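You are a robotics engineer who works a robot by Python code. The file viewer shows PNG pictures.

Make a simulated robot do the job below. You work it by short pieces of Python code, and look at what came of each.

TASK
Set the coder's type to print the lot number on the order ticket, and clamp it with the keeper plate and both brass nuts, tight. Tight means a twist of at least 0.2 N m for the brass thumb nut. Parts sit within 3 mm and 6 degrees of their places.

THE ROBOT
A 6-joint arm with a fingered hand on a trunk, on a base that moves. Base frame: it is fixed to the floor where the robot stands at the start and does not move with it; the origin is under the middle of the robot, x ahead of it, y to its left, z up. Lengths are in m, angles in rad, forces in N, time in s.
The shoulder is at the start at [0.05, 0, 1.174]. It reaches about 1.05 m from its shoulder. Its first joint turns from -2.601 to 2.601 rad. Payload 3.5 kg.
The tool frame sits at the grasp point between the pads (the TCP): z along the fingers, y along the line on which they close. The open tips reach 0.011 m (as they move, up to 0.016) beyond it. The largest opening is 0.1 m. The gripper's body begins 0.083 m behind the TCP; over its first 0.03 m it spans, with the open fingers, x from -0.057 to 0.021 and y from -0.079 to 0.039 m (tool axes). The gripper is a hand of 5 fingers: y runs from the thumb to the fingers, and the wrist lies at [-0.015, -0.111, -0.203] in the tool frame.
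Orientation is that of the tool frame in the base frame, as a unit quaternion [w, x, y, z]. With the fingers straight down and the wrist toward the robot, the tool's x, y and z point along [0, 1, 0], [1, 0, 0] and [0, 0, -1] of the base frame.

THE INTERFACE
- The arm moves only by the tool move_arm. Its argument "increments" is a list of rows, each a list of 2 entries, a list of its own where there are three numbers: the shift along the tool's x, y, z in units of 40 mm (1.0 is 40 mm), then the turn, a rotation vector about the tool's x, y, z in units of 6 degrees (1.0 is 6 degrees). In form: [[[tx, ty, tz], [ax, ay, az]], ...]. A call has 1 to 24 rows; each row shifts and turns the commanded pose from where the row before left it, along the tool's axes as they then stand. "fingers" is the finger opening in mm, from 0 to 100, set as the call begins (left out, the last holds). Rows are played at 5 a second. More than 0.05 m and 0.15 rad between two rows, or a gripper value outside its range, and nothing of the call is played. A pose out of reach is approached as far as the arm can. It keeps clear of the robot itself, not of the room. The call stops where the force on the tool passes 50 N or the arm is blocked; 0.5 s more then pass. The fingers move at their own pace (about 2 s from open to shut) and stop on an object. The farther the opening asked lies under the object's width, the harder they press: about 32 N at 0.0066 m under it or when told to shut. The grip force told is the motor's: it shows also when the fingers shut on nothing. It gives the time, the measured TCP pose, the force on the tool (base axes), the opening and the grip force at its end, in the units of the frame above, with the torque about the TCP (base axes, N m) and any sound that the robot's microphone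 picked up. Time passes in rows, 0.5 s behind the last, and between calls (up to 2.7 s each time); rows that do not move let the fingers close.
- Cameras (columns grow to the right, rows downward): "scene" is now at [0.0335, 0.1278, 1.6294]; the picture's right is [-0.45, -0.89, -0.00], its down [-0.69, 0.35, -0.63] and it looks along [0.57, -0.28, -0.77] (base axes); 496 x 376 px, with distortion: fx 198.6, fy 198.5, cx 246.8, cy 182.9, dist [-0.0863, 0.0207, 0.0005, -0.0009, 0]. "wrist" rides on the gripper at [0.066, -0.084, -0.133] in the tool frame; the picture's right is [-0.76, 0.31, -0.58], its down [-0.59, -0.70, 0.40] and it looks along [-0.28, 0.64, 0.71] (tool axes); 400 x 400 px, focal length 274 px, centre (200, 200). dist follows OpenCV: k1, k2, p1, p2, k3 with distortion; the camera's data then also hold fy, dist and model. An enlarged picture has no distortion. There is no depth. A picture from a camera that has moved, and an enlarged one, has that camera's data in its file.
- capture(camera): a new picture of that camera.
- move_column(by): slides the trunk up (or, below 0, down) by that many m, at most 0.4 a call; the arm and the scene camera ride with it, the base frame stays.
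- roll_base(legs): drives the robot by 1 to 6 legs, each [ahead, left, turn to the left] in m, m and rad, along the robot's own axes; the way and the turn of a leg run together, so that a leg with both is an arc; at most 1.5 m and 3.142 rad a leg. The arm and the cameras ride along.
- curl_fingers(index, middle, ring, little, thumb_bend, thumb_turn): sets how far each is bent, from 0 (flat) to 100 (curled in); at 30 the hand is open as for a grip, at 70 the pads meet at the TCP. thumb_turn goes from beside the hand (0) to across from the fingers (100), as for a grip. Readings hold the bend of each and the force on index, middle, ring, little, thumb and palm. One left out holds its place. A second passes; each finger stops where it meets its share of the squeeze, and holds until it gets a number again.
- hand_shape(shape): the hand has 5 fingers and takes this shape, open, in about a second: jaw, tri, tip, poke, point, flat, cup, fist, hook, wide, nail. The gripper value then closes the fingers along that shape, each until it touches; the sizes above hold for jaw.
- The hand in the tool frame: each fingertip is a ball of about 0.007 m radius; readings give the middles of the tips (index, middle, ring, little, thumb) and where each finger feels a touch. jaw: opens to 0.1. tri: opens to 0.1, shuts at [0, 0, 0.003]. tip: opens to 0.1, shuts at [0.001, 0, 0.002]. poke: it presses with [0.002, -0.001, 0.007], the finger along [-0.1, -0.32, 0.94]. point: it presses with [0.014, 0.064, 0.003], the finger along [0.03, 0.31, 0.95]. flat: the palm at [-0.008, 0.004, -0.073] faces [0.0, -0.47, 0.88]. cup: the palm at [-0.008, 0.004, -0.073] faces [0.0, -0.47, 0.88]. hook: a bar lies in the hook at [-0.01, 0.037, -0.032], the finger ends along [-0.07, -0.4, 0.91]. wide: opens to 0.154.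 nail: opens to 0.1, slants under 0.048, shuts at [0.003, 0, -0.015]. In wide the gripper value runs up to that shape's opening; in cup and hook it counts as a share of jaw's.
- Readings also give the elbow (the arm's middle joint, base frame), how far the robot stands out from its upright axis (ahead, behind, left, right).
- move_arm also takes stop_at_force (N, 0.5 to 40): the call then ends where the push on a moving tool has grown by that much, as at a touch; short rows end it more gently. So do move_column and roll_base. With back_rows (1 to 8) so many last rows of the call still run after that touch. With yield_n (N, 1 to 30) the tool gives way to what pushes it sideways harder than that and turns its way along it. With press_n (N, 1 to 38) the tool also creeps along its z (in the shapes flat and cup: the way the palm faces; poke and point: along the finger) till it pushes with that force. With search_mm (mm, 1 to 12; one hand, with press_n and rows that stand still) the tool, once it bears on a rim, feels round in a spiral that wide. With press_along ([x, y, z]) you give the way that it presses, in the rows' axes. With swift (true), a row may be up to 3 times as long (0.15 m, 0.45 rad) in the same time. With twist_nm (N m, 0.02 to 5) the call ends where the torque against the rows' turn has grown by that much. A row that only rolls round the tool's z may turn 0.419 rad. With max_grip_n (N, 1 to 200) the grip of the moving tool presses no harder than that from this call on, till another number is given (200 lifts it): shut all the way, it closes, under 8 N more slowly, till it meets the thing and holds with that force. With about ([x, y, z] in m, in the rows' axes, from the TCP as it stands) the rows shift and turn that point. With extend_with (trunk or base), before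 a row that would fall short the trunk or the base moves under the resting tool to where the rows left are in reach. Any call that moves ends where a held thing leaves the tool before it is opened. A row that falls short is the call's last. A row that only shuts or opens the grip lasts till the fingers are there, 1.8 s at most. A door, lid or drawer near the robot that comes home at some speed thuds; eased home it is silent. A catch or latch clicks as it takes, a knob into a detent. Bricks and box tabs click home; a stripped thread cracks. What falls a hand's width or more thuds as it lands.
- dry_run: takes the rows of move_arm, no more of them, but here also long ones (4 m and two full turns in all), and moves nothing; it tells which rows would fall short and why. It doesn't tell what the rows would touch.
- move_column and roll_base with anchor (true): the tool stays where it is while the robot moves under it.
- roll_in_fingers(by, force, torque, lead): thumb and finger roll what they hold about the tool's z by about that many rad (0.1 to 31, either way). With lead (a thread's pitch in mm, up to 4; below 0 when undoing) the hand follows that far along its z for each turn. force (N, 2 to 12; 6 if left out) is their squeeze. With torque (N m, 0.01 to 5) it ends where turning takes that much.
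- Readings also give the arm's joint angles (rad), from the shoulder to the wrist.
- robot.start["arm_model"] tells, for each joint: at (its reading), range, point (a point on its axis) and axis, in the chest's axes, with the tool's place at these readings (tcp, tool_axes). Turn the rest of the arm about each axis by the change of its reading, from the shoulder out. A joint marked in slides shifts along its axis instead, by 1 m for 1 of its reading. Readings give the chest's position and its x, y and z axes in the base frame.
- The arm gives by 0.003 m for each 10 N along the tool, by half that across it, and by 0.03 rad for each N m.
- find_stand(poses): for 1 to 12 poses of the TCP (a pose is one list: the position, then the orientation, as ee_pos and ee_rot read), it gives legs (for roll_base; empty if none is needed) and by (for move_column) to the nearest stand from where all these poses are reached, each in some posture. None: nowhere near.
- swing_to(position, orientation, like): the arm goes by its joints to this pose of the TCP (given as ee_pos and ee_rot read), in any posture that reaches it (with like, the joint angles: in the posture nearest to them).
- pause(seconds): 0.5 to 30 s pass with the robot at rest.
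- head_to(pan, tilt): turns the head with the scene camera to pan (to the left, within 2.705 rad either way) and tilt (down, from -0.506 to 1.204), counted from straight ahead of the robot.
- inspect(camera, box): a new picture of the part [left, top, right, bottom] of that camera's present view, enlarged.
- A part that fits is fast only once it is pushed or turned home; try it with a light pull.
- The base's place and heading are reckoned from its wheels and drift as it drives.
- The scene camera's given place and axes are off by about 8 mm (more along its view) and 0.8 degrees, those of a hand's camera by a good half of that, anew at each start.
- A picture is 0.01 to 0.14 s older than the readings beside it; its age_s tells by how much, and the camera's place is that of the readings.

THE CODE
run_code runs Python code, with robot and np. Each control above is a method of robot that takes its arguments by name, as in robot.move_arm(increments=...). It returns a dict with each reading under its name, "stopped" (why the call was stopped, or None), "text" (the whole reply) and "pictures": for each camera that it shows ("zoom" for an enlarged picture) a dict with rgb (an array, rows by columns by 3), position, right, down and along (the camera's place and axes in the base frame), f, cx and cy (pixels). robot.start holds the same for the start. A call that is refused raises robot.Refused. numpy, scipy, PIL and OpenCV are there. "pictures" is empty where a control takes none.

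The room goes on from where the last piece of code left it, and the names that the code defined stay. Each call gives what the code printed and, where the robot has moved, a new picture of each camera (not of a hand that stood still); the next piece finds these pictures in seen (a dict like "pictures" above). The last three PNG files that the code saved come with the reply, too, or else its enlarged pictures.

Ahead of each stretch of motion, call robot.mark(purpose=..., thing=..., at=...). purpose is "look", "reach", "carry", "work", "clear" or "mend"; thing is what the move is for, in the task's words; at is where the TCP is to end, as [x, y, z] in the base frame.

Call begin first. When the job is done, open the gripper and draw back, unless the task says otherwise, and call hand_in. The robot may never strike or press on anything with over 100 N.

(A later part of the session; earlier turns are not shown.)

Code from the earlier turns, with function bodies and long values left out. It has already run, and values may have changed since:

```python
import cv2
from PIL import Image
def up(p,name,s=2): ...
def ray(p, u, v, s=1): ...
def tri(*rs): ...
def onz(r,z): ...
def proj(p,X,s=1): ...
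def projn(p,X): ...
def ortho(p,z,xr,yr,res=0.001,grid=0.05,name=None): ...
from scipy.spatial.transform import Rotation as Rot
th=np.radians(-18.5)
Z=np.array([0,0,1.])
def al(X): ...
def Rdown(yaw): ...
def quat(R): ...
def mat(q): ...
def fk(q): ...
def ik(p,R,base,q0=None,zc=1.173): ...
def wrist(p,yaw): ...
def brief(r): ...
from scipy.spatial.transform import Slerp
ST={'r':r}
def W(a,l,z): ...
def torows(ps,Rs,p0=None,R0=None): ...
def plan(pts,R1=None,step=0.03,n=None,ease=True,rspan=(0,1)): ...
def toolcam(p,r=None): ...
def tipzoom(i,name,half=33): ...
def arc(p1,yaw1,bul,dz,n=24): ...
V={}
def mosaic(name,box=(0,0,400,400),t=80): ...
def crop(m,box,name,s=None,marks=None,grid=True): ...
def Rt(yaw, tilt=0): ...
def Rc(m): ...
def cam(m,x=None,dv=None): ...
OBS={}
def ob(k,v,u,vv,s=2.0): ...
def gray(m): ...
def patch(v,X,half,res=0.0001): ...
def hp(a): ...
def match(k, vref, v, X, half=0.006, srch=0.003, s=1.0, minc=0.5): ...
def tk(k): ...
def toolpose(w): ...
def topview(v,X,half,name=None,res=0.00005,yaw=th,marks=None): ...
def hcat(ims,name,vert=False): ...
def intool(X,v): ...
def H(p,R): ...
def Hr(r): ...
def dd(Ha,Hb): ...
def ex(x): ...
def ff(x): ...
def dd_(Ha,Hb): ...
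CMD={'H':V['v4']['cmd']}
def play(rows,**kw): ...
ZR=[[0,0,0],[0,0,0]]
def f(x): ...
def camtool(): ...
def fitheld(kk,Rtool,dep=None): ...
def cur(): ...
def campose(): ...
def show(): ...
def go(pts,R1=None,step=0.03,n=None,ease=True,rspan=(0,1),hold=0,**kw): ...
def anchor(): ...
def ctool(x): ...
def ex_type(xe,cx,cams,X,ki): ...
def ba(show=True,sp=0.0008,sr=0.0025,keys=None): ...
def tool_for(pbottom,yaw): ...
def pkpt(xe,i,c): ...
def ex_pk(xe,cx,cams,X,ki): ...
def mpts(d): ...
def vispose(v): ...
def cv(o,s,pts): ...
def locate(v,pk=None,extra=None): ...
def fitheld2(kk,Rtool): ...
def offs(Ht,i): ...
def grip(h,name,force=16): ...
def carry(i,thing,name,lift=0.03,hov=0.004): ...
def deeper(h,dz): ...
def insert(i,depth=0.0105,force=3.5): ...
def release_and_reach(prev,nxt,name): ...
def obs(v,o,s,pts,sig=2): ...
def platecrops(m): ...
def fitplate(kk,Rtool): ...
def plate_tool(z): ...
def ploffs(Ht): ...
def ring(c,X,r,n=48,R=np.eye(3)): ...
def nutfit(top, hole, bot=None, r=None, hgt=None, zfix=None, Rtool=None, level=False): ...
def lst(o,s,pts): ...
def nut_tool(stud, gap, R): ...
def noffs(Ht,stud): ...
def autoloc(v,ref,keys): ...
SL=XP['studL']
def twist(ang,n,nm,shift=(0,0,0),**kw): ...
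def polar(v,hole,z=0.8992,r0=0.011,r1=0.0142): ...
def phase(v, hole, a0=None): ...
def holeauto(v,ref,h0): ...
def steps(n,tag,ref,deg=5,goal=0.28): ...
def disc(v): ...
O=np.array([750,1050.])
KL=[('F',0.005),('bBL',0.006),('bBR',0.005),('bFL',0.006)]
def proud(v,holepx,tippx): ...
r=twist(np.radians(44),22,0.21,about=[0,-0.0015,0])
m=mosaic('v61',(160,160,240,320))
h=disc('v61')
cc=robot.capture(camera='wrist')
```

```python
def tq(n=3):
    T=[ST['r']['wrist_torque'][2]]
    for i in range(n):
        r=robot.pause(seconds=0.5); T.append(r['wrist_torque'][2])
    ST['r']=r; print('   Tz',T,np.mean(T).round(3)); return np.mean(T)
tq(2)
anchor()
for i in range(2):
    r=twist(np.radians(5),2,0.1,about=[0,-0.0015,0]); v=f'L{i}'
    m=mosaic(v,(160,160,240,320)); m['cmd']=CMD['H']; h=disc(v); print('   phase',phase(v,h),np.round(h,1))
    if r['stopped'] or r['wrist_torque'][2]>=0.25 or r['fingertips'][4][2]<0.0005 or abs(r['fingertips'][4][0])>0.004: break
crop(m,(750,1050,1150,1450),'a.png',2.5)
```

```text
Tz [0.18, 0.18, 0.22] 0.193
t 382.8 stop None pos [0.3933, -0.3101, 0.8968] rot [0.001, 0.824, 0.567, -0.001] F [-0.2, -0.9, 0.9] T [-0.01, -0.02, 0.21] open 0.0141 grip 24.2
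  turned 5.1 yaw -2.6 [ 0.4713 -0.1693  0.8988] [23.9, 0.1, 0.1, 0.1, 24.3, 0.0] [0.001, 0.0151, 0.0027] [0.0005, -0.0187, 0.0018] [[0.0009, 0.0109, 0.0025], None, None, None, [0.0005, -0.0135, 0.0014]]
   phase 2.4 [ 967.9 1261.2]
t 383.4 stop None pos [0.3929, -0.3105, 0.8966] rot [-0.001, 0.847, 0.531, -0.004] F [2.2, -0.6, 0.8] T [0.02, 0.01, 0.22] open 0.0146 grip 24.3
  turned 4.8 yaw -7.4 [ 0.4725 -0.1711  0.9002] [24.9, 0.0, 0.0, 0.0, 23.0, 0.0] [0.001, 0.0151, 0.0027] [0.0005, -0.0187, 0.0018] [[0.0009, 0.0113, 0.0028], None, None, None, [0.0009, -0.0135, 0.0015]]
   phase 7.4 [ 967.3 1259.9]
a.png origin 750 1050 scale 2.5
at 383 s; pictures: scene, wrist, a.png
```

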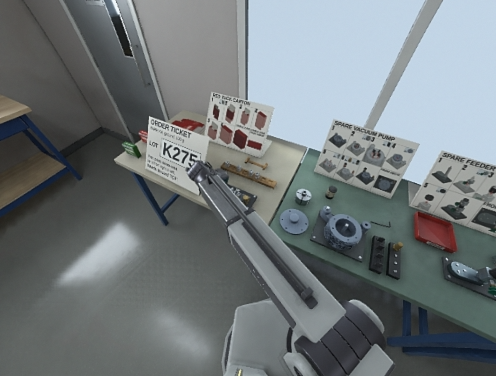

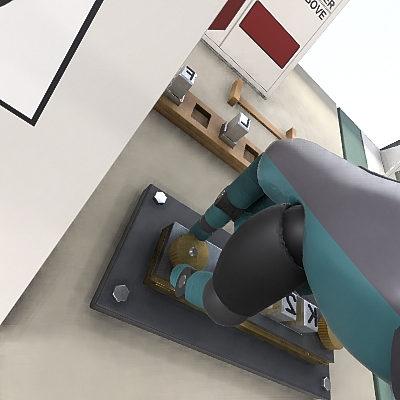

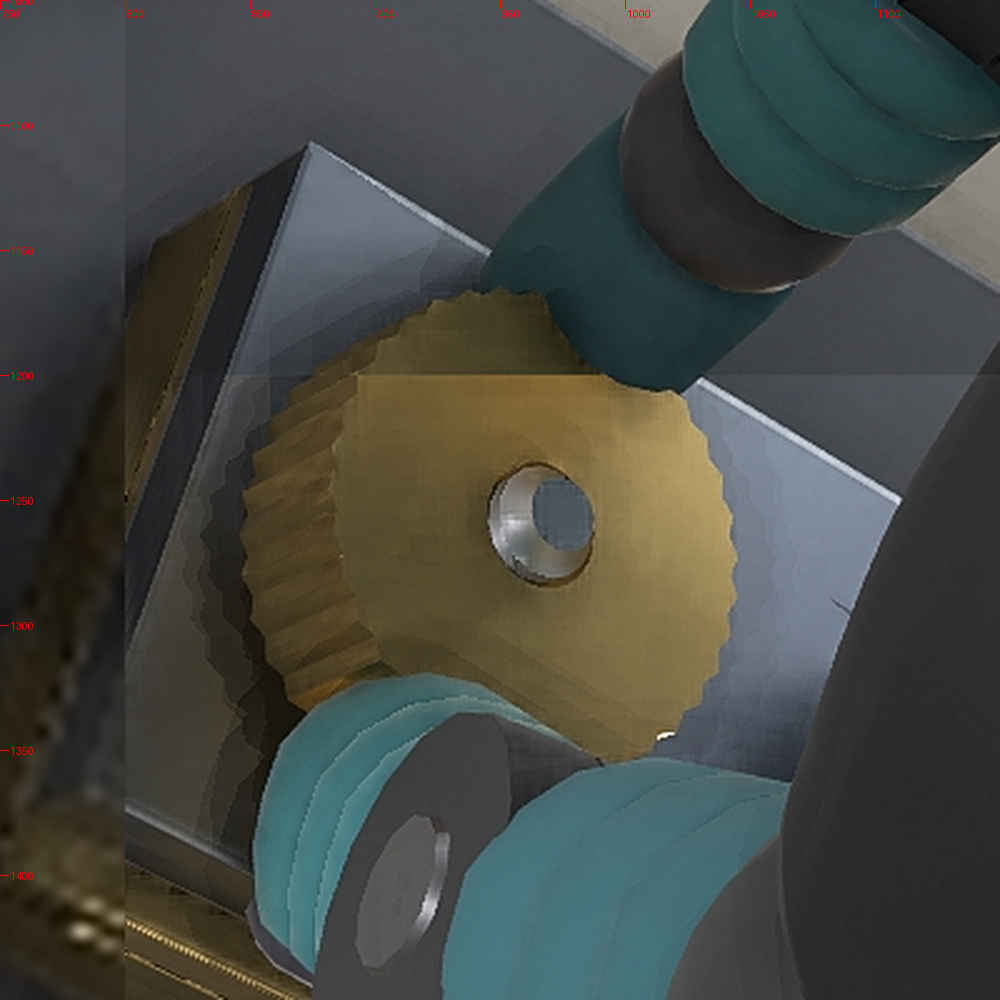

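```python
for i in range(2,6):
    r=twist(np.radians(5),2,0.1,about=[0,-0.0015,0]); v=f'L{i}'
    m=mosaic(v,(160,160,240,320)); m['cmd']=CMD['H']; h=disc(v); print('   phase',phase(v,h),np.round(h,1))
    if r['stopped'] or r['wrist_torque'][2]>=0.27 or r['fingertips'][4][2]<0.0005 or abs(r['fingertips'][4][0])>0.004: break
crop(m,(750,1050,1150,1450),'a.png',2.5)
```

```text
t 384.2 stop None pos [0.393, -0.3104, 0.897] rot [-0.001, 0.87, 0.494, -0.001] F [-0.8, -2.6, -0.6] T [-0.04, 0.0, 0.17] open 0.0149 grip 23.9
  turned 4.9 yaw -12.3 [ 0.4727 -0.1683  0.8994] [23.1, 0.1, 0.0, 0.0, 22.8, 0.1] [0.001, 0.0151, 0.0027] [0.0011, -0.0188, 0.0022] [[0.0001, 0.011, 0.0026], None, None, None, [0.0016, -0.0149, 0.0021]]
   phase 10.0 [ 967.1 1262.3]
t 385.0 stop None pos [0.3918, -0.3102, 0.8968] rot [-0.001, 0.89, 0.455, 0.001] F [2.0, -0.5, 0.0] T [0.02, 0.0, 0.22] open 0.015 grip 23.7
  turned 5.3 yaw -17.5 [ 0.4713 -0.1698  0.8983] [24.9, 0.1, 0.1, 0.0, 24.0, 0.0] [0.001, 0.0151, 0.0027] [0.0011, -0.0188, 0.0022] [[-0.0003, 0.0113, 0.0034], None, None, None, [0.0015, -0.0149, 0.003]]
   phase 6.8 [ 966.7 1261.3]
t 385.9 stop None pos [0.3919, -0.3103, 0.8969] rot [-0.001, 0.909, 0.416, -0.003] F [0.6, -0.1, 1.6] T [0.06, 0.01, 0.27] open 0.0149 grip 24.4
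  turned 4.8 yaw -22.4 [ 0.4715 -0.1698  0.8989] [24.5, 0.0, 0.1, 0.0, 24.5, 0.0] [0.001, 0.0151, 0.0027] [0.0011, -0.0188, 0.0022] [[-0.0002, 0.0108, 0.0029], None, None, None, [0.0028, -0.015, 0.0028]]
   phase 2.2 [ 966.5 1262.3]
a.png origin 750 1050 scale 2.5
at 386 s; pictures: scene, wrist, a.png
```

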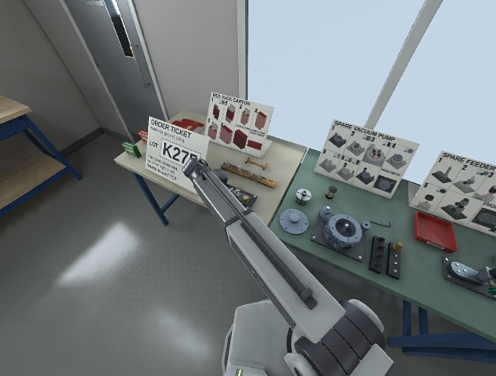

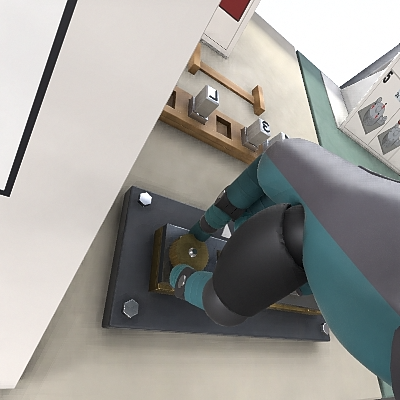

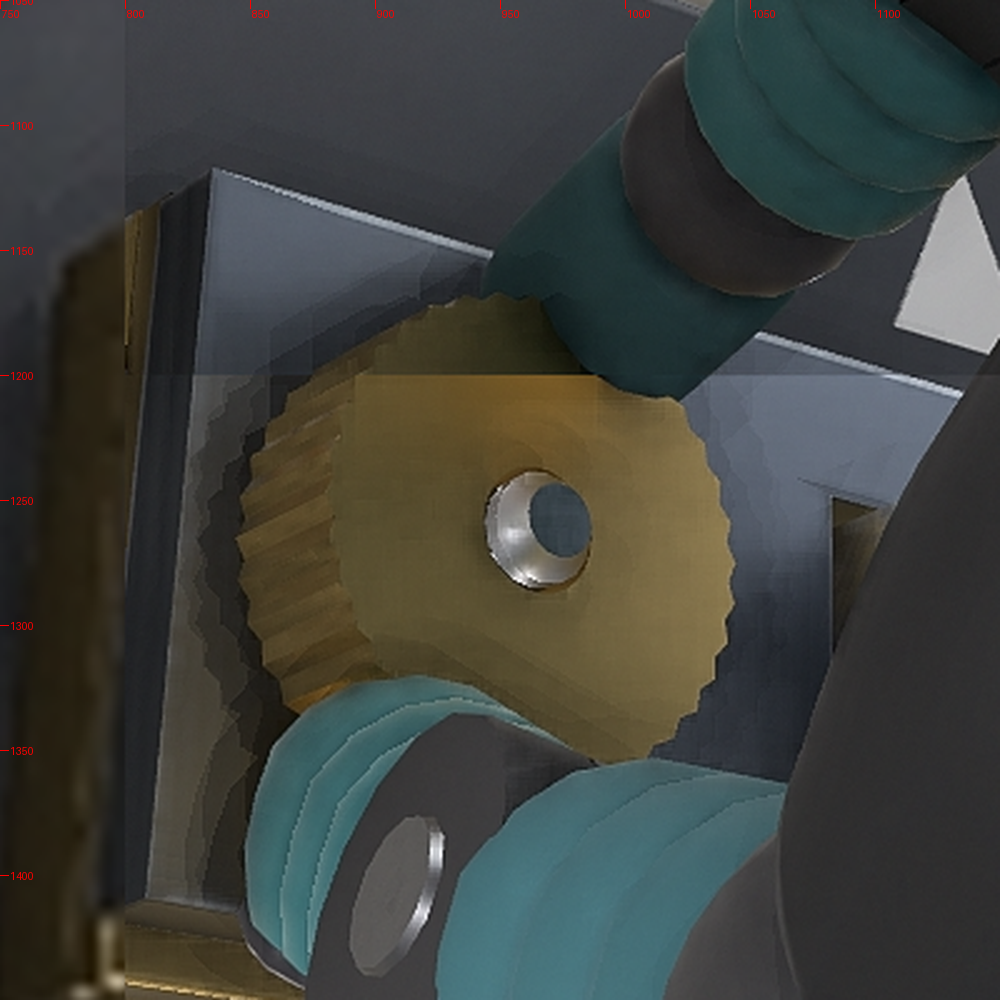

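```python
tq(6); print(ST['r']['finger forces'],ST['r']['fingertips'][4],ST['r']['ft_force'])
```

```text
Tz [0.27, 0.25, 0.25, 0.25, 0.22, 0.21, 0.23] 0.24
[24.7, 0.1, 0.0, 0.0, 24.5, 0.1] [0.0012, -0.019, 0.0026] [2.6, -0.4, 1.2]
at 389 s; pictures: scene, wrist
```

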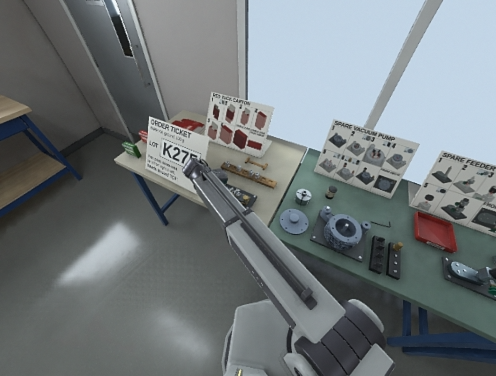

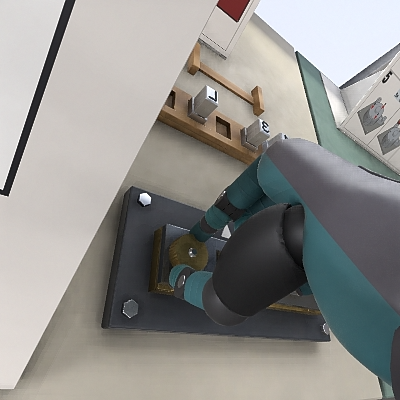

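```python
for i in range(6,8):
    r=twist(np.radians(5),2,0.1,about=[0,-0.0015,0]); v=f'L{i}'
    m=mosaic(v,(160,160,240,320)); m['cmd']=CMD['H']; h=disc(v); print('   phase',phase(v,h),np.round(h,1))
    if r['stopped'] or r['wrist_torque'][2]>=0.30 or r['fingertips'][4][2]<0.0005 or abs(r['fingertips'][4][0])>0.004: break
tq(3)
crop(m,(750,1050,1150,1450),'a.png',2.5)
```

```text
t 389.8 stop None pos [0.3909, -0.3131, 0.8971] rot [-0.001, 0.927, 0.376, -0.002] F [-3.7, -5.1, 1.1] T [-0.02, 0.03, 0.1] open 0.0135 grip 24.8
  turned 5.1 yaw -27.4 [ 0.4706 -0.1731  0.9001] [21.1, 0.1, 0.1, 0.0, 22.5, 0.0] [0.0011, 0.0143, 0.0031] [0.0022, -0.0191, 0.0035] [[0.0024, 0.0102, 0.0034], None, None, None, [0.0032, -0.0157, 0.0037]]
   phase 6.6 [ 959.3 1250. ]
t 390.7 stop None pos [0.3909, -0.3126, 0.8971] rot [0.0, 0.942, 0.335, -0.005] F [-4.0, -4.4, -1.0] T [-0.02, 0.05, 0.14] open 0.0134 grip 23.5
  turned 5.2 yaw -32.6 [ 0.4712 -0.1711  0.8998] [22.2, 0.0, 0.0, 0.1, 23.0, 0.0] [0.0011, 0.0143, 0.0031] [0.0003, -0.0193, 0.0033] [[0.0017, 0.0103, 0.0029], None, None, None, [0.0005, -0.0144, 0.0036]]
   phase 5.3 [ 961.2 1252.8]
   Tz [0.14, 0.13, 0.12, 0.09] 0.12
a.png origin 750 1050 scale 2.5
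at 392 s; pictures: scene, wrist, a.png
```

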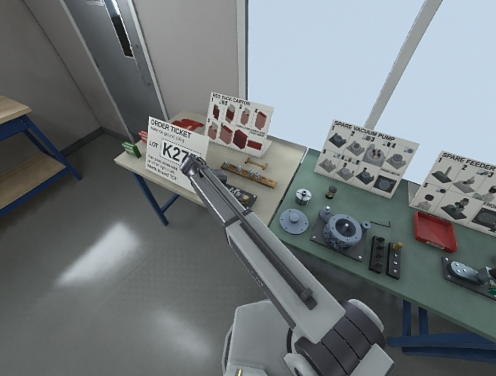

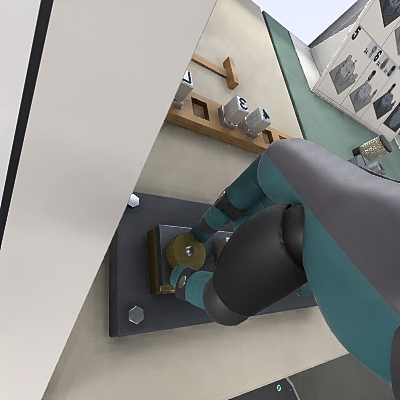

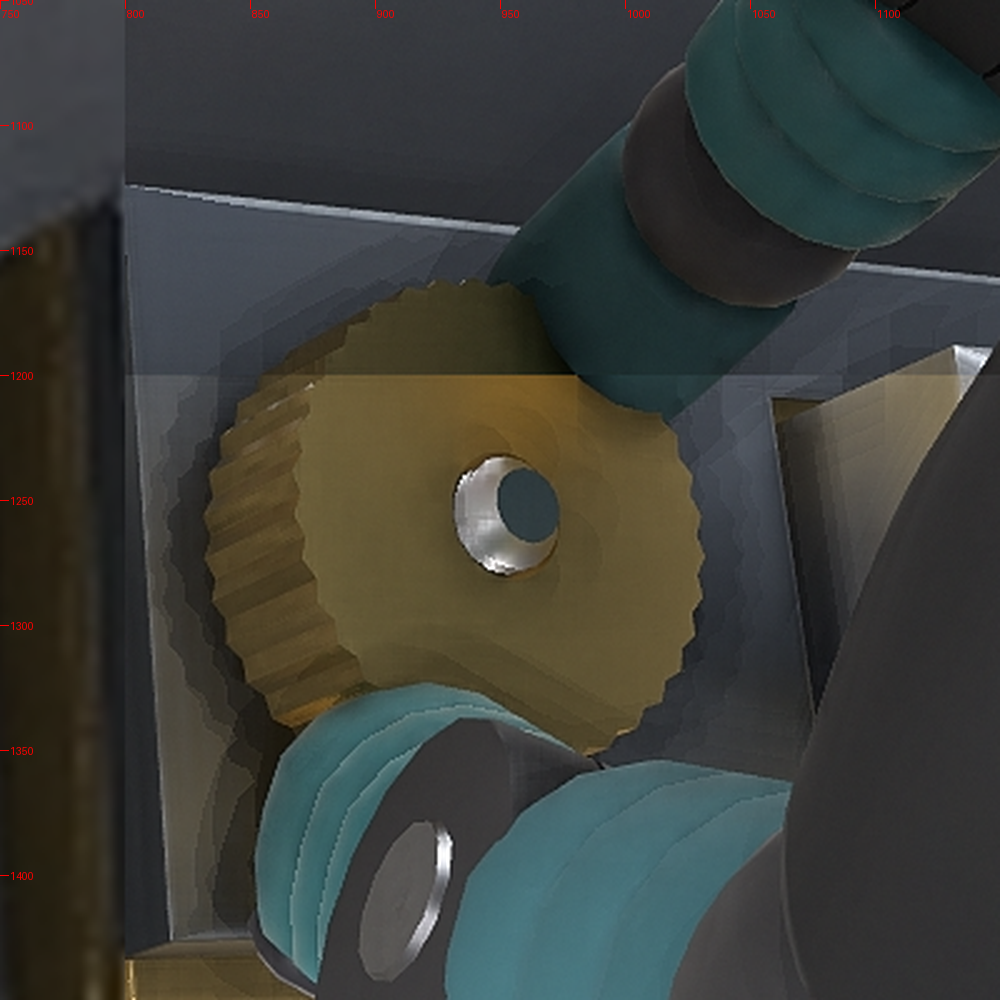

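```python
for v in ['L5','L6','L7']:
    print(v,[l for l in V[v]['r']['text'].split('\n') if not any(l.startswith(k) for k in ['time_s','ee_','ft_','wrist_','opening','gripper','shape','bend','finger','joint','elbow','trunk','robot','stands','chest','head','touch'])])
def disc2(v,c0):
    x0,y0=int(c0[0])-40,int(c0[1])-40
    im=V[v]['rgb'][y0:y0+80,x0:x0+80].astype(float); br=(im[...,0]-im[...,2]); nb=(br<12).astype(np.uint8)
    nb=cv2.morphologyEx(nb,cv2.MORPH_OPEN,np.ones((5,5),np.uint8)); n,lab,st,ce=cv2.connectedComponentsWithStats(nb); k=1+st[1:,4].argmax()
    cs,_=cv2.findContours((lab==k).astype(np.uint8),cv2.RETR_EXTERNAL,cv2.CHAIN_APPROX_NONE); hull=cv2.convexHull(cs[0]); M=cv2.moments(hull)
    return (x0+M['m10']/M['m00']+.5,y0+M['m01']/M['m00']+.5)
ims=[]
for v in ['v60','v61','L0','L1','L2','L3','L4','L5','L6','L7']:
    if v not in V: continue
    h=disc2(v,disc(v)); print(v,np.round(h,1),phase(v,h),V[v]['r']['wrist_torque'][2]); ims.append(np.array(polar(v,h)))
Image.fromarray(np.vstack(ims)).save('a.png')
```

```text
Traceback (most recent call last):
  File "code134", line 2, in <module>
    print(v,[l for l in V[v]['r']['text'].split('\n') if not any(l.startswith(k) for k in ['time_s','ee_','ft_','wrist_','opening','gripper','shape','bend','finger','joint','elbow','trunk','robot','stands','chest','head','touch'])])
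                        ~^^^
KeyError: 'L5'
at 392 s; pictures: none, as the robot has not moved
```

```python
for v in ['L4','L6','L7']:
    print(v,[l for l in V[v]['r']['text'].split('\n') if not any(l.startswith(k) for k in ['time_s','ee_','ft_','wrist_','opening','gripper','shape','bend','finger','joint','elbow','trunk','robot','stands','chest','head','touch'])])
def disc2(v,c0):
    x0,y0=int(c0[0])-40,int(c0[1])-40
    im=V[v]['rgb'][y0:y0+80,x0:x0+80].astype(float); br=(im[...,0]-im[...,2]); nb=(br<12).astype(np.uint8)
    nb=cv2.morphologyEx(nb,cv2.MORPH_OPEN,np.ones((5,5),np.uint8)); n,lab,st,ce=cv2.connectedComponentsWithStats(nb); k=1+st[1:,4].argmax()
    cs,_=cv2.findContours((lab==k).astype(np.uint8),cv2.RETR_EXTERNAL,cv2.CHAIN_APPROX_NONE); hull=cv2.convexHull(cs[0]); M=cv2.moments(hull)
    return (x0+M['m10']/M['m00']+.5,y0+M['m01']/M['m00']+.5)
ims=[]
for v in ['v60','v61','L0','L1','L2','L3','L4','L6','L7']:
    h=disc2(v,disc(v)); print(v,np.round(h,1),phase(v,h),V[v]['r']['wrist_torque'][2]); ims.append(np.array(polar(v,h)))
Image.fromarray(np.vstack(ims)).save('a.png')
```

```text
L4 []
L6 []
L7 []
v60 [ 970.2 1258. ] 0.9 -0.04
v61 [ 967.1 1258.5] 7.1 0.18
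L0 [ 966.7 1261.2] 2.6 0.21
L1 [ 966.1 1259.8] 7.6 0.22
L2 [ 965.8 1262.2] 0.1 0.17
L3 [ 964.9 1261.1] 7.0 0.22
L4 [ 964.6 1262.1] 2.4 0.27
L6 [ 948.5 1254. ] 0.7 0.1
L7 [ 952.  1256.5] 0.7 0.14
at 392 s; pictures: a.png
```

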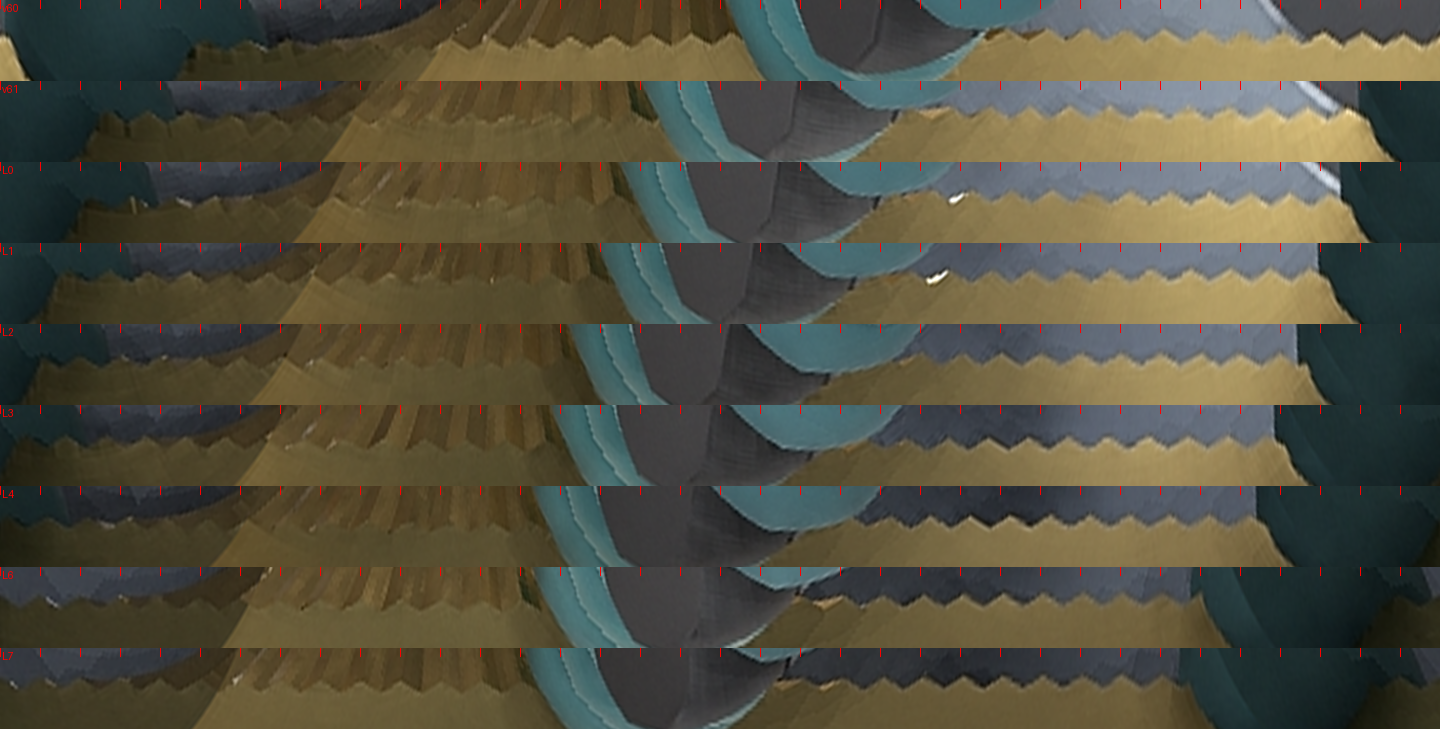

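```python
free=[V[v]['r']['wrist_torque'][2] for v in V if v.startswith('v') and v[1:].isdigit() and (int(v[1:])<=40 or 50<=int(v[1:])<=60)]
print(len(free),np.mean(free).round(4),np.std(free).round(4),np.round(free,2))
for v in ['v43','v44','v45','v46','v47','v48','v49','w0','w1','w2','w3','w4','w5','x0','x1','x2','y0']:
    rr=V[v]['r']; R_=mat(rr['ee_rot'])
    try:
        h=disc2(v,disc(v)); ph=phase(v,h)
    except Exception as e: ph=None
    print(v,rr['time_s'],'yaw',np.degrees(np.arctan2(R_[1,1],R_[0,1])-th).round(1),'T',rr['wrist_torque'],'F',rr['ft_force'],'grip',rr['gripper_force'],'phase',ph,rr.get('touch'))
```

```text
51 -0.0055 0.0197 [-0.01  0.    0.    0.01  0.01 -0.01  0.   -0.03 -0.01 -0.01  0.02 -0.02  0.   -0.01 -0.04  0.04  0.01 -0.01 -0.03  0.01 -0.01  0.01  0.   -0.02
  0.02  0.02  0.03 -0.03  0.02  0.02  0.02 -0.01 -0.02 -0.01  0.01  0.    0.01 -0.02  0.    0.   -0.03 -0.04 -0.05 -0.01 -0.01 -0.02 -0.02  0.02
 -0.03 -0.01 -0.04]
v43 237.7 yaw 20.1 T [0.0, -0.04, 0.0] F [0.9, -0.2, 0.0] grip 15.3 phase 2.2 [[-0.0002, 0.0123, 0.0031], None, None, None, [0.0009, -0.0128, 0.0027]]
v44 240.1 yaw -2.6 T [-0.03, 0.02, 0.2] F [0.5, -4.3, 0.4] grip 21.8 phase 0.7 [[0.0004, 0.0125, 0.0032], None, None, None, [-0.0011, -0.0127, 0.0015]]
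v45 241.8 yaw -16.3 T [-0.03, -0.05, 0.22] F [0.0, -3.4, 0.6] grip 21.9 phase 5.4 [[0.0016, 0.0126, 0.0033], None, None, None, [0.0023, -0.0132, 0.0027]]
v46 244.3 yaw -42.0 T [0.01, -0.03, 0.05] F [10.1, -6.1, -3.0] grip 21.7 phase 6.7 [[0.0025, 0.0069, -0.0008], None, None, None, None]
v47 247.5 yaw 17.9 T [-0.01, -0.04, -0.01] F [0.2, 0.9, -0.8] grip 0.1 phase 4.5 None
v48 250.8 yaw 17.7 T [-0.03, 0.04, -0.34] F [-1.7, -4.3, -0.1] grip 20.0 phase 5.5 [[0.0068, 0.0215, 0.0106], None, None, None, [-0.0031, -0.0238, 0.0115]]
v49 255.2 yaw 18.2 T [0.02, -0.02, 0.04] F [2.4, -0.6, 0.1] grip 24.5 phase 5.5 [[0.0004, 0.0118, 0.0026], None, None, None, [0.0011, -0.0136, 0.0024]]
w0 255.9 yaw 13.6 T [-0.01, 0.01, 0.08] F [2.5, 1.4, -0.6] grip 23.3 phase 4.9 [[-0.0007, 0.0111, 0.0027], None, None, None, [0.0, -0.0125, 0.002]]
w1 256.8 yaw 8.3 T [0.01, -0.04, 0.1] F [2.3, 3.4, 0.0] grip 23.9 phase 4.9 [[-0.0003, 0.0121, 0.0031], None, None, None, [-0.0019, -0.0128, 0.0022]]
w2 257.7 yaw 3.4 T [0.01, -0.05, 0.18] F [2.4, 1.2, 0.2] grip 24.1 phase 2.4 [[0.0004, 0.0118, 0.0022], None, None, None, [-0.003, -0.0136, 0.0017]]
w3 258.4 yaw -1.2 T [0.01, -0.02, 0.2] F [2.1, 0.2, 0.4] grip 24.2 phase 9.3 [[0.0013, 0.0119, 0.004], None, None, None, [-0.0013, -0.0143, 0.0025]]
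w4 259.3 yaw -6.4 T [0.01, -0.03, 0.2] F [2.0, -0.2, 0.4] grip 23.8 phase 0.5 [[0.0008, 0.0118, 0.0039], None, None, None, [0.0013, -0.0142, 0.0015]]
w5 260.0 yaw -11.4 T [0.01, -0.03, 0.24] F [2.4, -1.3, -0.3] grip 24.1 phase 3.5 [[0.0003, 0.0118, 0.003], None, None, None, [0.0024, -0.0144, 0.0017]]
x0 260.6 yaw -16.0 T [-0.01, -0.05, 0.16] F [1.5, -3.0, -0.4] grip 24.3 phase 5.8 [[0.0002, 0.0125, 0.0026], None, None, None, [0.0018, -0.0148, 0.0021]]
x1 261.4 yaw -21.2 T [-0.01, -0.02, 0.27] F [1.5, -4.2, -0.8] grip 24.5 phase 2.1 [[0.0004, 0.0117, 0.0032], None, None, None, [0.0017, -0.0139, 0.0017]]
x2 262.1 yaw -26.0 T [0.0, 0.0, 0.28] F [2.3, -0.8, -0.2] grip 23.7 phase 9.7 [[0.0, 0.0124, 0.0027], None, None, None, [0.002, -0.0131, 0.0023]]
y0 262.9 yaw -30.9 T [0.02, -0.04, 0.06] F [11.1, -9.0, -2.8] grip 23.9 phase 3.4 [[0.002, 0.0076, 0.0006], None, None, None, None]
at 392 s; pictures: none, as the robot has not moved
```

```python
robot.mark(purpose='mend',thing='second brass nut',at=(np.r_[SL[:2],0.8992]).tolist())
p,R=cur(); Ra=Rot.from_rotvec([0,0,np.radians(-35)]).as_matrix(); P_=np.array([0,-0.0015,0])
R0_=R@Ra; CMD['H'][:3,3]=p+R0_@P_-R@P_
p,R=cur(); print(al(p),np.degrees(np.arctan2(R[1,1],R[0,1])-th).round(1))
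R4=Rdown(th+np.radians(14))
sl=Slerp([0,1],Rot.from_matrix([R,R4])); w_=np.r_[0.5,np.ones(5),0.7,0.35]; u=np.cumsum(w_)/w_.sum(); Rs=sl(u).as_matrix()
ps=np.array([np.r_[SL[:2],0.8988]+Rq@np.array([-0.0003,0.0013,0])*np.array([1,1,0]) for Rq in Rs])
r=play([ZR]*2+torows(ps,Rs),fingers=33); print(r['stopped'],r['finger forces'],r['fingertips'])
m=mosaic('v62'); m['cmd']=CMD['H']
Hv=autoloc('v62','v58',[('F',0.005),('bBL',0.006),('bFL',0.006),('studL',0.0018)]); print(al(Hv[:3,3]), 'TCP-stud in tool',(Hv[:3,:3].T@(Hv[:3,3]-SL)*1000).round(2))
h=disc2('v62',projn(cam(m),(SL-Z*0.002)[None])[0]); print(h,phase('v62',h))
crop(m,(750,1050,1150,1450),'a.png',2.5)
```

```text
[ 0.4713 -0.1701  0.8984] -32.5
t 396.1 stop None pos [0.3928, -0.3092, 0.8976] rot [-0.001, 0.735, 0.678, 0.0] F [0.2, -0.3, -0.1] T [-0.03, 0.02, 0.01] open 0.035 grip 0.0
None [0.0, 0.1, 0.0, 0.0, 0.0, 0.1] [[-0.0004, 0.0226, 0.0036], [-0.0089, -0.0123, -0.0328], [-0.0241, -0.0163, -0.0413], [-0.033, -0.0163, -0.049], [0.0003, -0.0254, 0.0028]]
locate v62 n 4 dv [-0.72  0.27  0.9   3.01  0.75  3.11] rms 8.55 vis-cmd [-0.16 -0.13  1.17  0.2   0.15 -0.16]
[ 0.4709 -0.169   0.9   ] TCP-stud in tool [-0.39  1.12  1.21]
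(971.1027450980392, 1261.0623529411764) 0.9
a.png origin 750 1050 scale 2.5
at 396 s; pictures: scene, wrist, a.png
```

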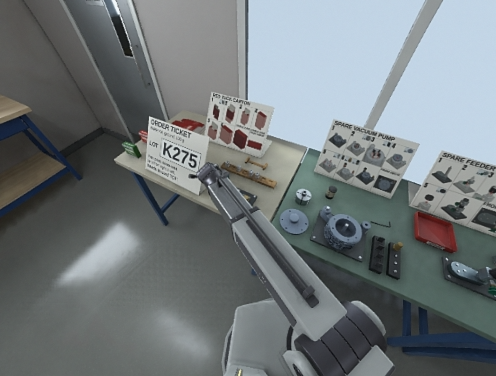

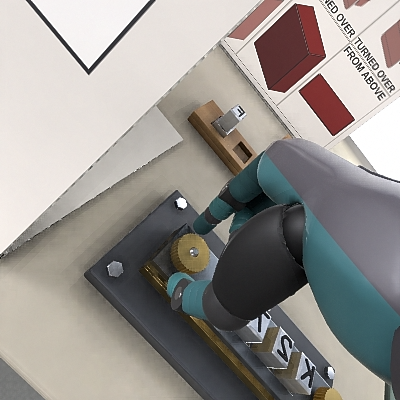

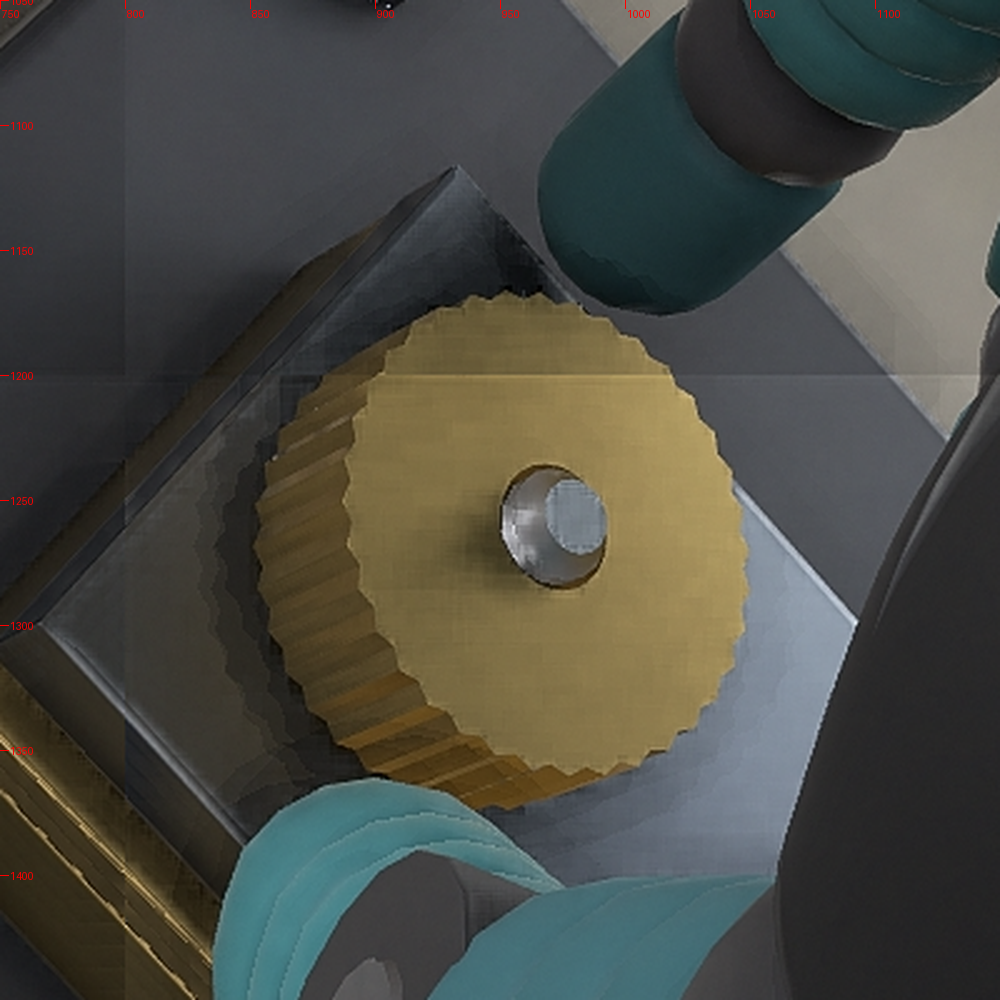

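```python
for k in OBS: OBS[k].pop('v62',None)
V['v62'].pop('dv',None)
ob('studL','v62',*(O+np.array([574,516])/2.5),1.2)
Hv=autoloc('v62','v56',KL); print(al(Hv[:3,3]), 'TCP-stud in tool',(Hv[:3,:3].T@(Hv[:3,3]-SL)*1000).round(2))
```

```text
locate v62 n 5 dv [-0.41  0.81  0.36  1.56  0.29  1.66] rms 0.33 vis-cmd [ 0.02  0.16  0.78  0.13  0.1  -0.24]
[ 0.4711 -0.1687  0.8996] TCP-stud in tool [-0.15  1.36  1.61]
at 396 s; pictures: none, as the robot has not moved
```

```python
robot.mark(purpose='work',thing='second brass nut',at=(np.r_[SL[:2],0.8991]).tolist())
r=play([[[-0.0002/0.04,0,0.0005/0.04],[0,0,0]]]+[ZR]*2,fingers=0,max_grip_n=28); print(r['stopped'],r['finger forces'],r['fingertips'],r.get('touch'))
m=mosaic('M0',(160,160,240,320)); m['cmd']=CMD['H']; h=disc2('M0',(970,1260)); print('   phase',phase('M0',h),np.round(h,1))
t=r.get('touch')
ok=r['stopped'] is None and abs(r['wrist_torque'][2])<0.08 and t[0] is not None and t[4] is not None and max(t[0][2],t[4][2])<0.007 and r['fingertips'][4][2]>0.0008
print('ok',ok)
if ok:
    r=twist(np.radians(36),18,0.29,about=[0,-0.0015,0]); print(r['stopped'])
    m=mosaic('M1',(160,160,240,320)); m['cmd']=CMD['H']; h=disc2('M1',(968,1260)); print('   phase',phase('M1',h),np.round(h,1))
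crop(m,(750,1050,1150,1450),'a.png',2.5)
```

```text
t 398.0 stop None pos [0.3932, -0.3106, 0.8973] rot [-0.001, 0.736, 0.677, 0.001] F [-2.7, -0.3, 0.7] T [-0.02, -0.04, 0.0] open 0.0213 grip 28.2
None [23.7, 0.1, 0.0, 0.0, 26.0, 0.0] [[0.0007, 0.016, 0.003], [-0.0076, -0.0167, -0.0444], [-0.0227, -0.0201, -0.0507], [-0.032, -0.0179, -0.0601], [-0.0007, -0.0183, 0.0018]] [[0.0011, 0.0131, 0.003], None, None, None, [0.0003, -0.012, 0.002]]
   phase 9.7 [ 973.3 1250.8]
ok True
t 404.0 stop None pos [0.3906, -0.3123, 0.898] rot [0.0, 0.908, 0.419, -0.003] F [-8.8, -6.8, 1.1] T [0.03, 0.04, 0.22] open 0.0199 grip 28.5
  turned 35.5 yaw -21.9 [ 0.47   -0.173   0.8988] [22.8, 0.0, 0.1, 0.0, 29.0, 0.1] [0.0006, 0.0145, 0.0032] [-0.0007, -0.0183, 0.0018] [[0.0014, 0.0121, 0.0032], None, None, None, [0.0025, -0.0125, 0.0018]]
None
   phase 5.7 [ 951.9 1243.9]
a.png origin 750 1050 scale 2.5
at 404 s; pictures: scene, wrist, a.png
```

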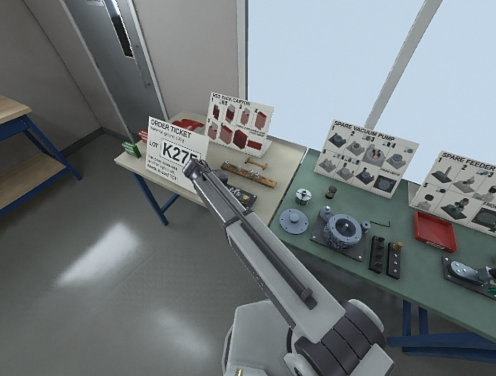

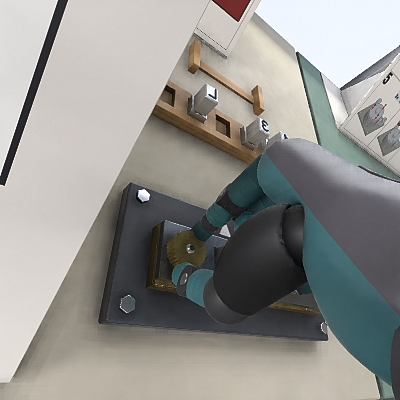

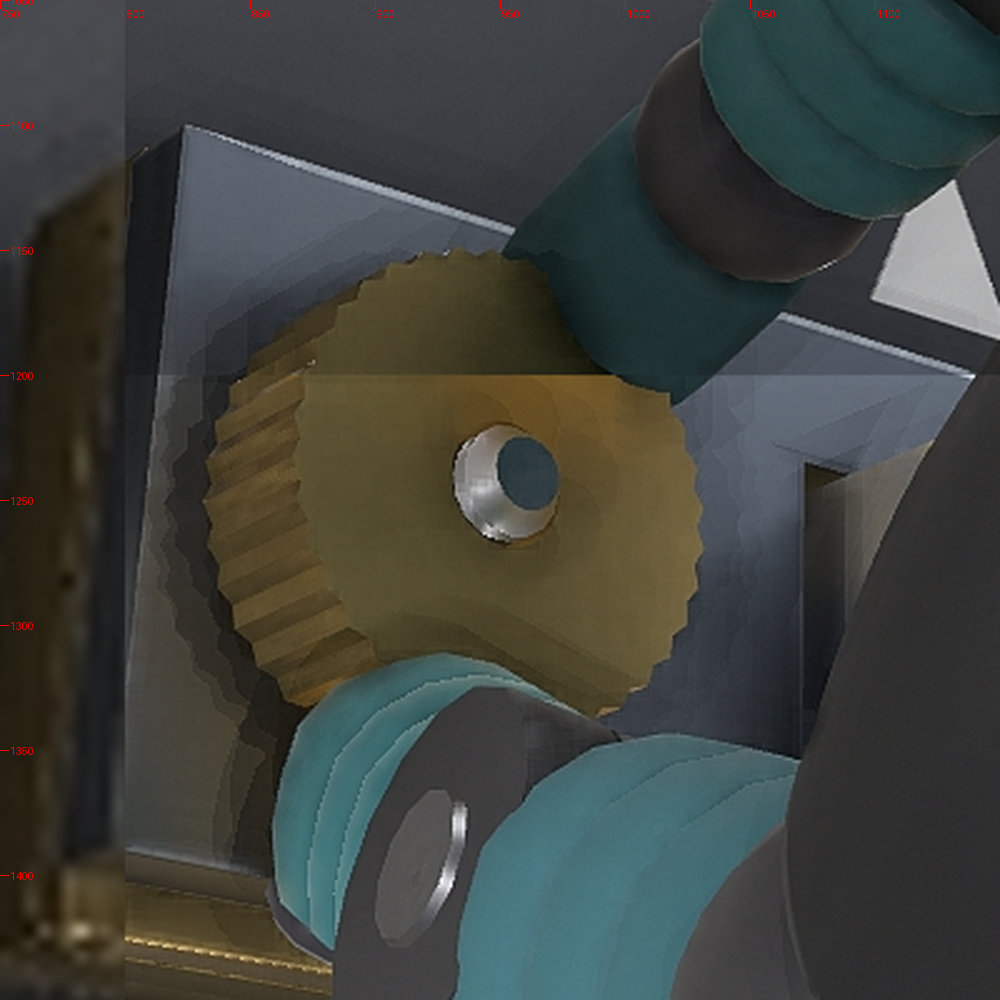

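```python
p,R=cur(); print(al(p),np.degrees(np.arctan2(R[1,1],R[0,1])-th).round(1))
a0,l0,z0=al(p)
end=W(0.545,-0.43,0.975); R5=Rdown(th+np.radians(5))
pts=[W(a0,l0,0.915),W(a0,l0-0.003,0.935),W(a0+0.003,-0.20,0.962),W(0.49,-0.29,0.975),end]
ps,Rs=plan(pts,R5,0.028,None,True,(0.12,0.9))
rows=[ZR]*3+torows(ps,Rs); print(len(rows)); print([al(q).round(3).tolist() for q in ps])
d=robot.dry_run(increments=rows); print(d['text'])
if 'every row is in reach' in d['text']:
    robot.mark(purpose='clear',thing='second brass nut',at=end.tolist())
    r=play(rows,fingers=42); print(r['stopped'],r['finger forces']); print(r['text'][-300:])
    z=robot.inspect(camera='scene',box=[205,165,267,212])['pictures']['zoom']; Image.fromarray(z['rgb']).resize((1100,int(1100*z['rgb'].shape[0]/z['rgb'].shape[1])),Image.LANCZOS).save('a.png')
    z=robot.inspect(camera='scene',box=[110,85,300,228])['pictures']['zoom']; Image.fromarray(z['rgb']).resize((1100,int(1100*z['rgb'].shape[0]/z['rgb'].shape[1])),Image.LANCZOS).save('b.png')
```

```text
[ 0.4711 -0.1691  0.8983] -22.0
18
[[0.471, -0.169, 0.91], [0.471, -0.172, 0.934], [0.472, -0.185, 0.953], [0.475, -0.206, 0.964], [0.478, -0.227, 0.969], [0.482, -0.251, 0.973], [0.487, -0.275, 0.975], [0.492, -0.298, 0.975], [0.498, -0.321, 0.975], [0.506, -0.343, 0.975], [0.514, -0.365, 0.975], [0.524, -0.387, 0.975], [0.534, -0.409, 0.975], [0.542, -0.424, 0.975], [0.545, -0.43, 0.975]]
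every row is in reach
fingertips at the last pose, as now bent (base frame): [[0.393, -0.585, 0.971], [0.362, -0.587, 1.023], [0.354, -0.6, 1.029], [0.354, -0.609, 1.037], [0.362, -0.578, 0.972]]
t 410.4 stop None pos [0.379, -0.5821, 0.9744] rot [-0.003, 0.787, 0.617, -0.001] F [0.4, -0.1, -0.3] T [0.01, 0.0, -0.01] open 0.0415 grip 0.0
None [0.0, 0.0, 0.0, 0.0, 0.1, 0.0]
 -2.618]
trunk travel left (down, up): [-0.669, 0.041]
robot x, y, heading: [-0.2518, -0.7205, 0.005]
stands out: [0.674, 0.326, 0.311, 0.31]
chest position: [-0.2542, -0.7202, 1.1732]
chest axes: [[1.0, 0.0036, 0.0008], [-0.0036, 1.0, -0.0009], [-0.0008, 0.0009, 1.0]]
head pan, tilt: [0.148, 0.848]
at 410 s; pictures: scene, wrist, a.png, b.png
```

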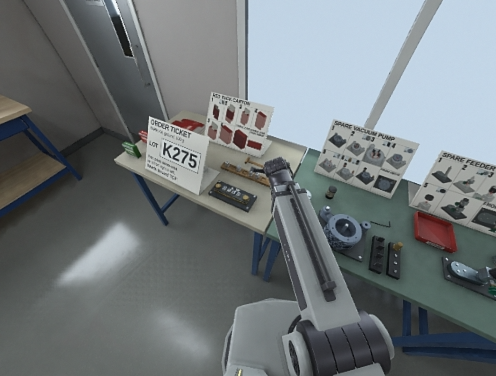

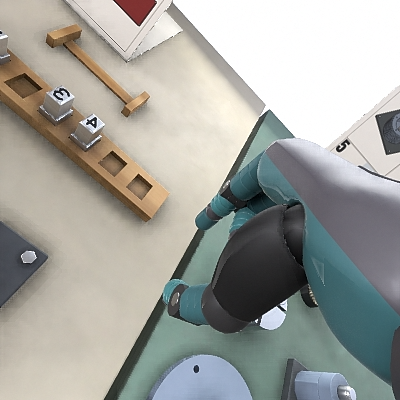

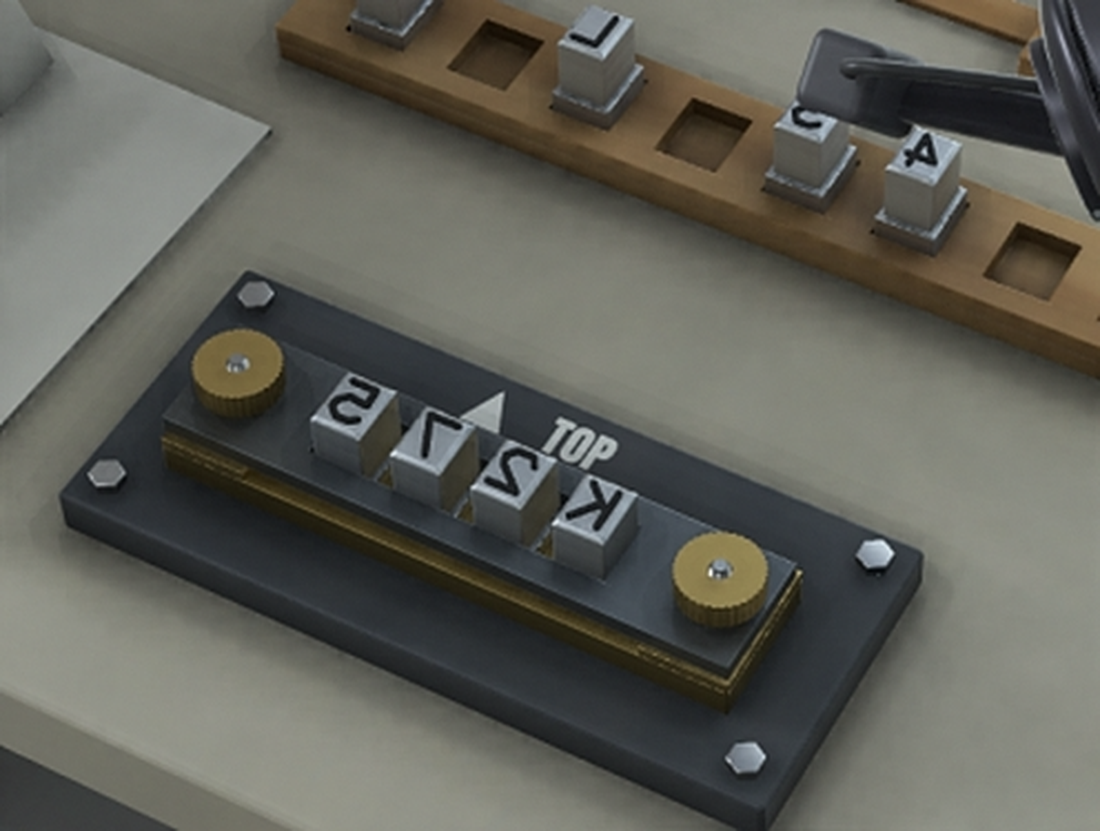

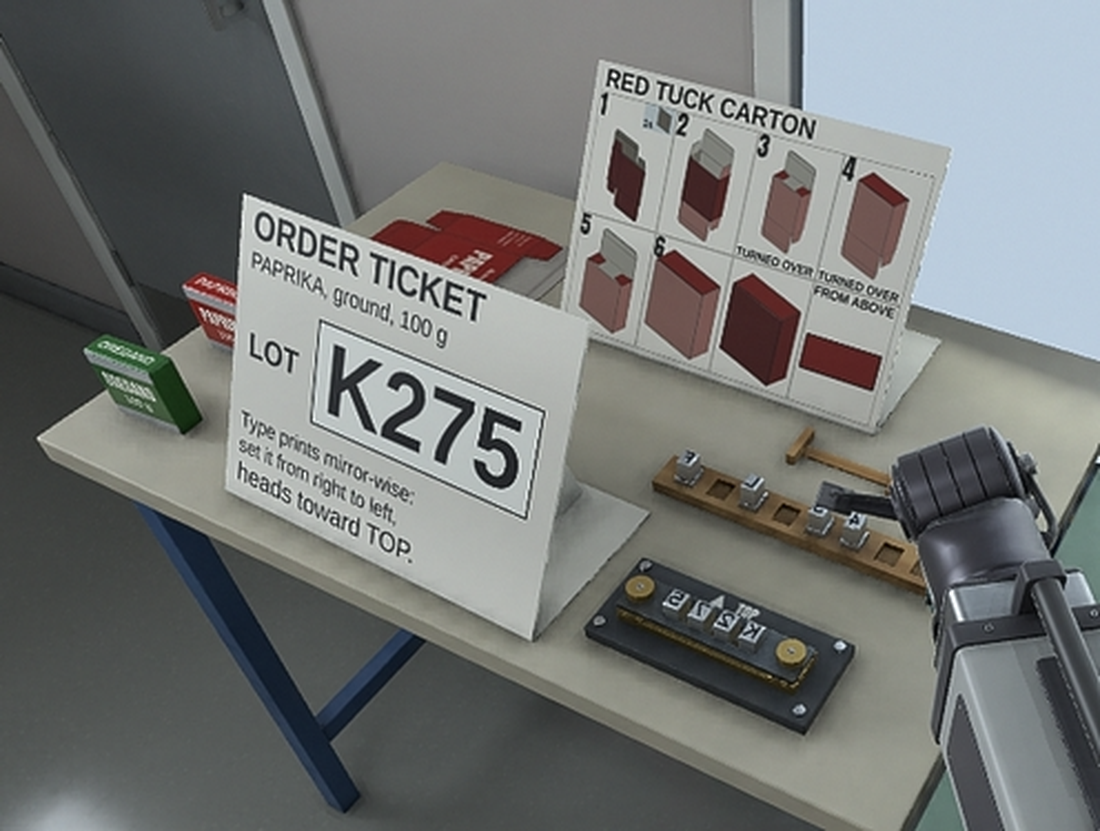

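```python
z=robot.inspect(camera='scene',box=[215,176,255,206])['pictures']['zoom']; Image.fromarray(z['rgb'][:,::-1]).resize((900,675),Image.LANCZOS).save('a.png')
z=robot.inspect(camera='scene',box=[265,150,495,322])['pictures']['zoom']; Image.fromarray(z['rgb']).resize((1000,748),Image.LANCZOS).save('b.png')
print(ST['r']['text'])
```

```text
time_s: 410.4
ee_pos: [0.379, -0.5821, 0.9744]
ee_rot: [-0.003, 0.787, 0.617, -0.001]
ft_force: [0.4, -0.1, -0.3]
wrist_torque: [0.01, 0.0, -0.01]
opening: 0.0415
gripper_force: 0.0
shape: tip
bend: [52.0, 91.0, 94.0, 96.0, 54.0, 100.0]
finger forces: [0.0, 0.0, 0.0, 0.0, 0.1, 0.0]
fingertips: [[-0.0001, 0.029, 0.0038], [-0.0079, -0.0121, -0.0333], [-0.0242, -0.0169, -0.0407], [-0.0341, -0.0157, -0.0481], [0.0006, -0.03, 0.0031]]
joint angles: [-0.3, 1.58, 0.0, 0.014, -0.361, -1.044, 0.642]
elbow: [0.1731, -0.6024, 1.1758]
joints allow a turn about the tool's z of: [1.571, -2.618]
trunk travel left (down, up): [-0.669, 0.041]
robot x, y, heading: [-0.2518, -0.7205, 0.005]
stands out: [0.674, 0.326, 0.311, 0.31]
chest position: [-0.2542, -0.7202, 1.1732]
chest axes: [[1.0, 0.0036, 0.0008], [-0.0036, 1.0, -0.0009], [-0.0008, 0.0009, 1.0]]
head pan, tilt: [0.148, 0.848]
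at 410 s; pictures: a.png, b.png
```

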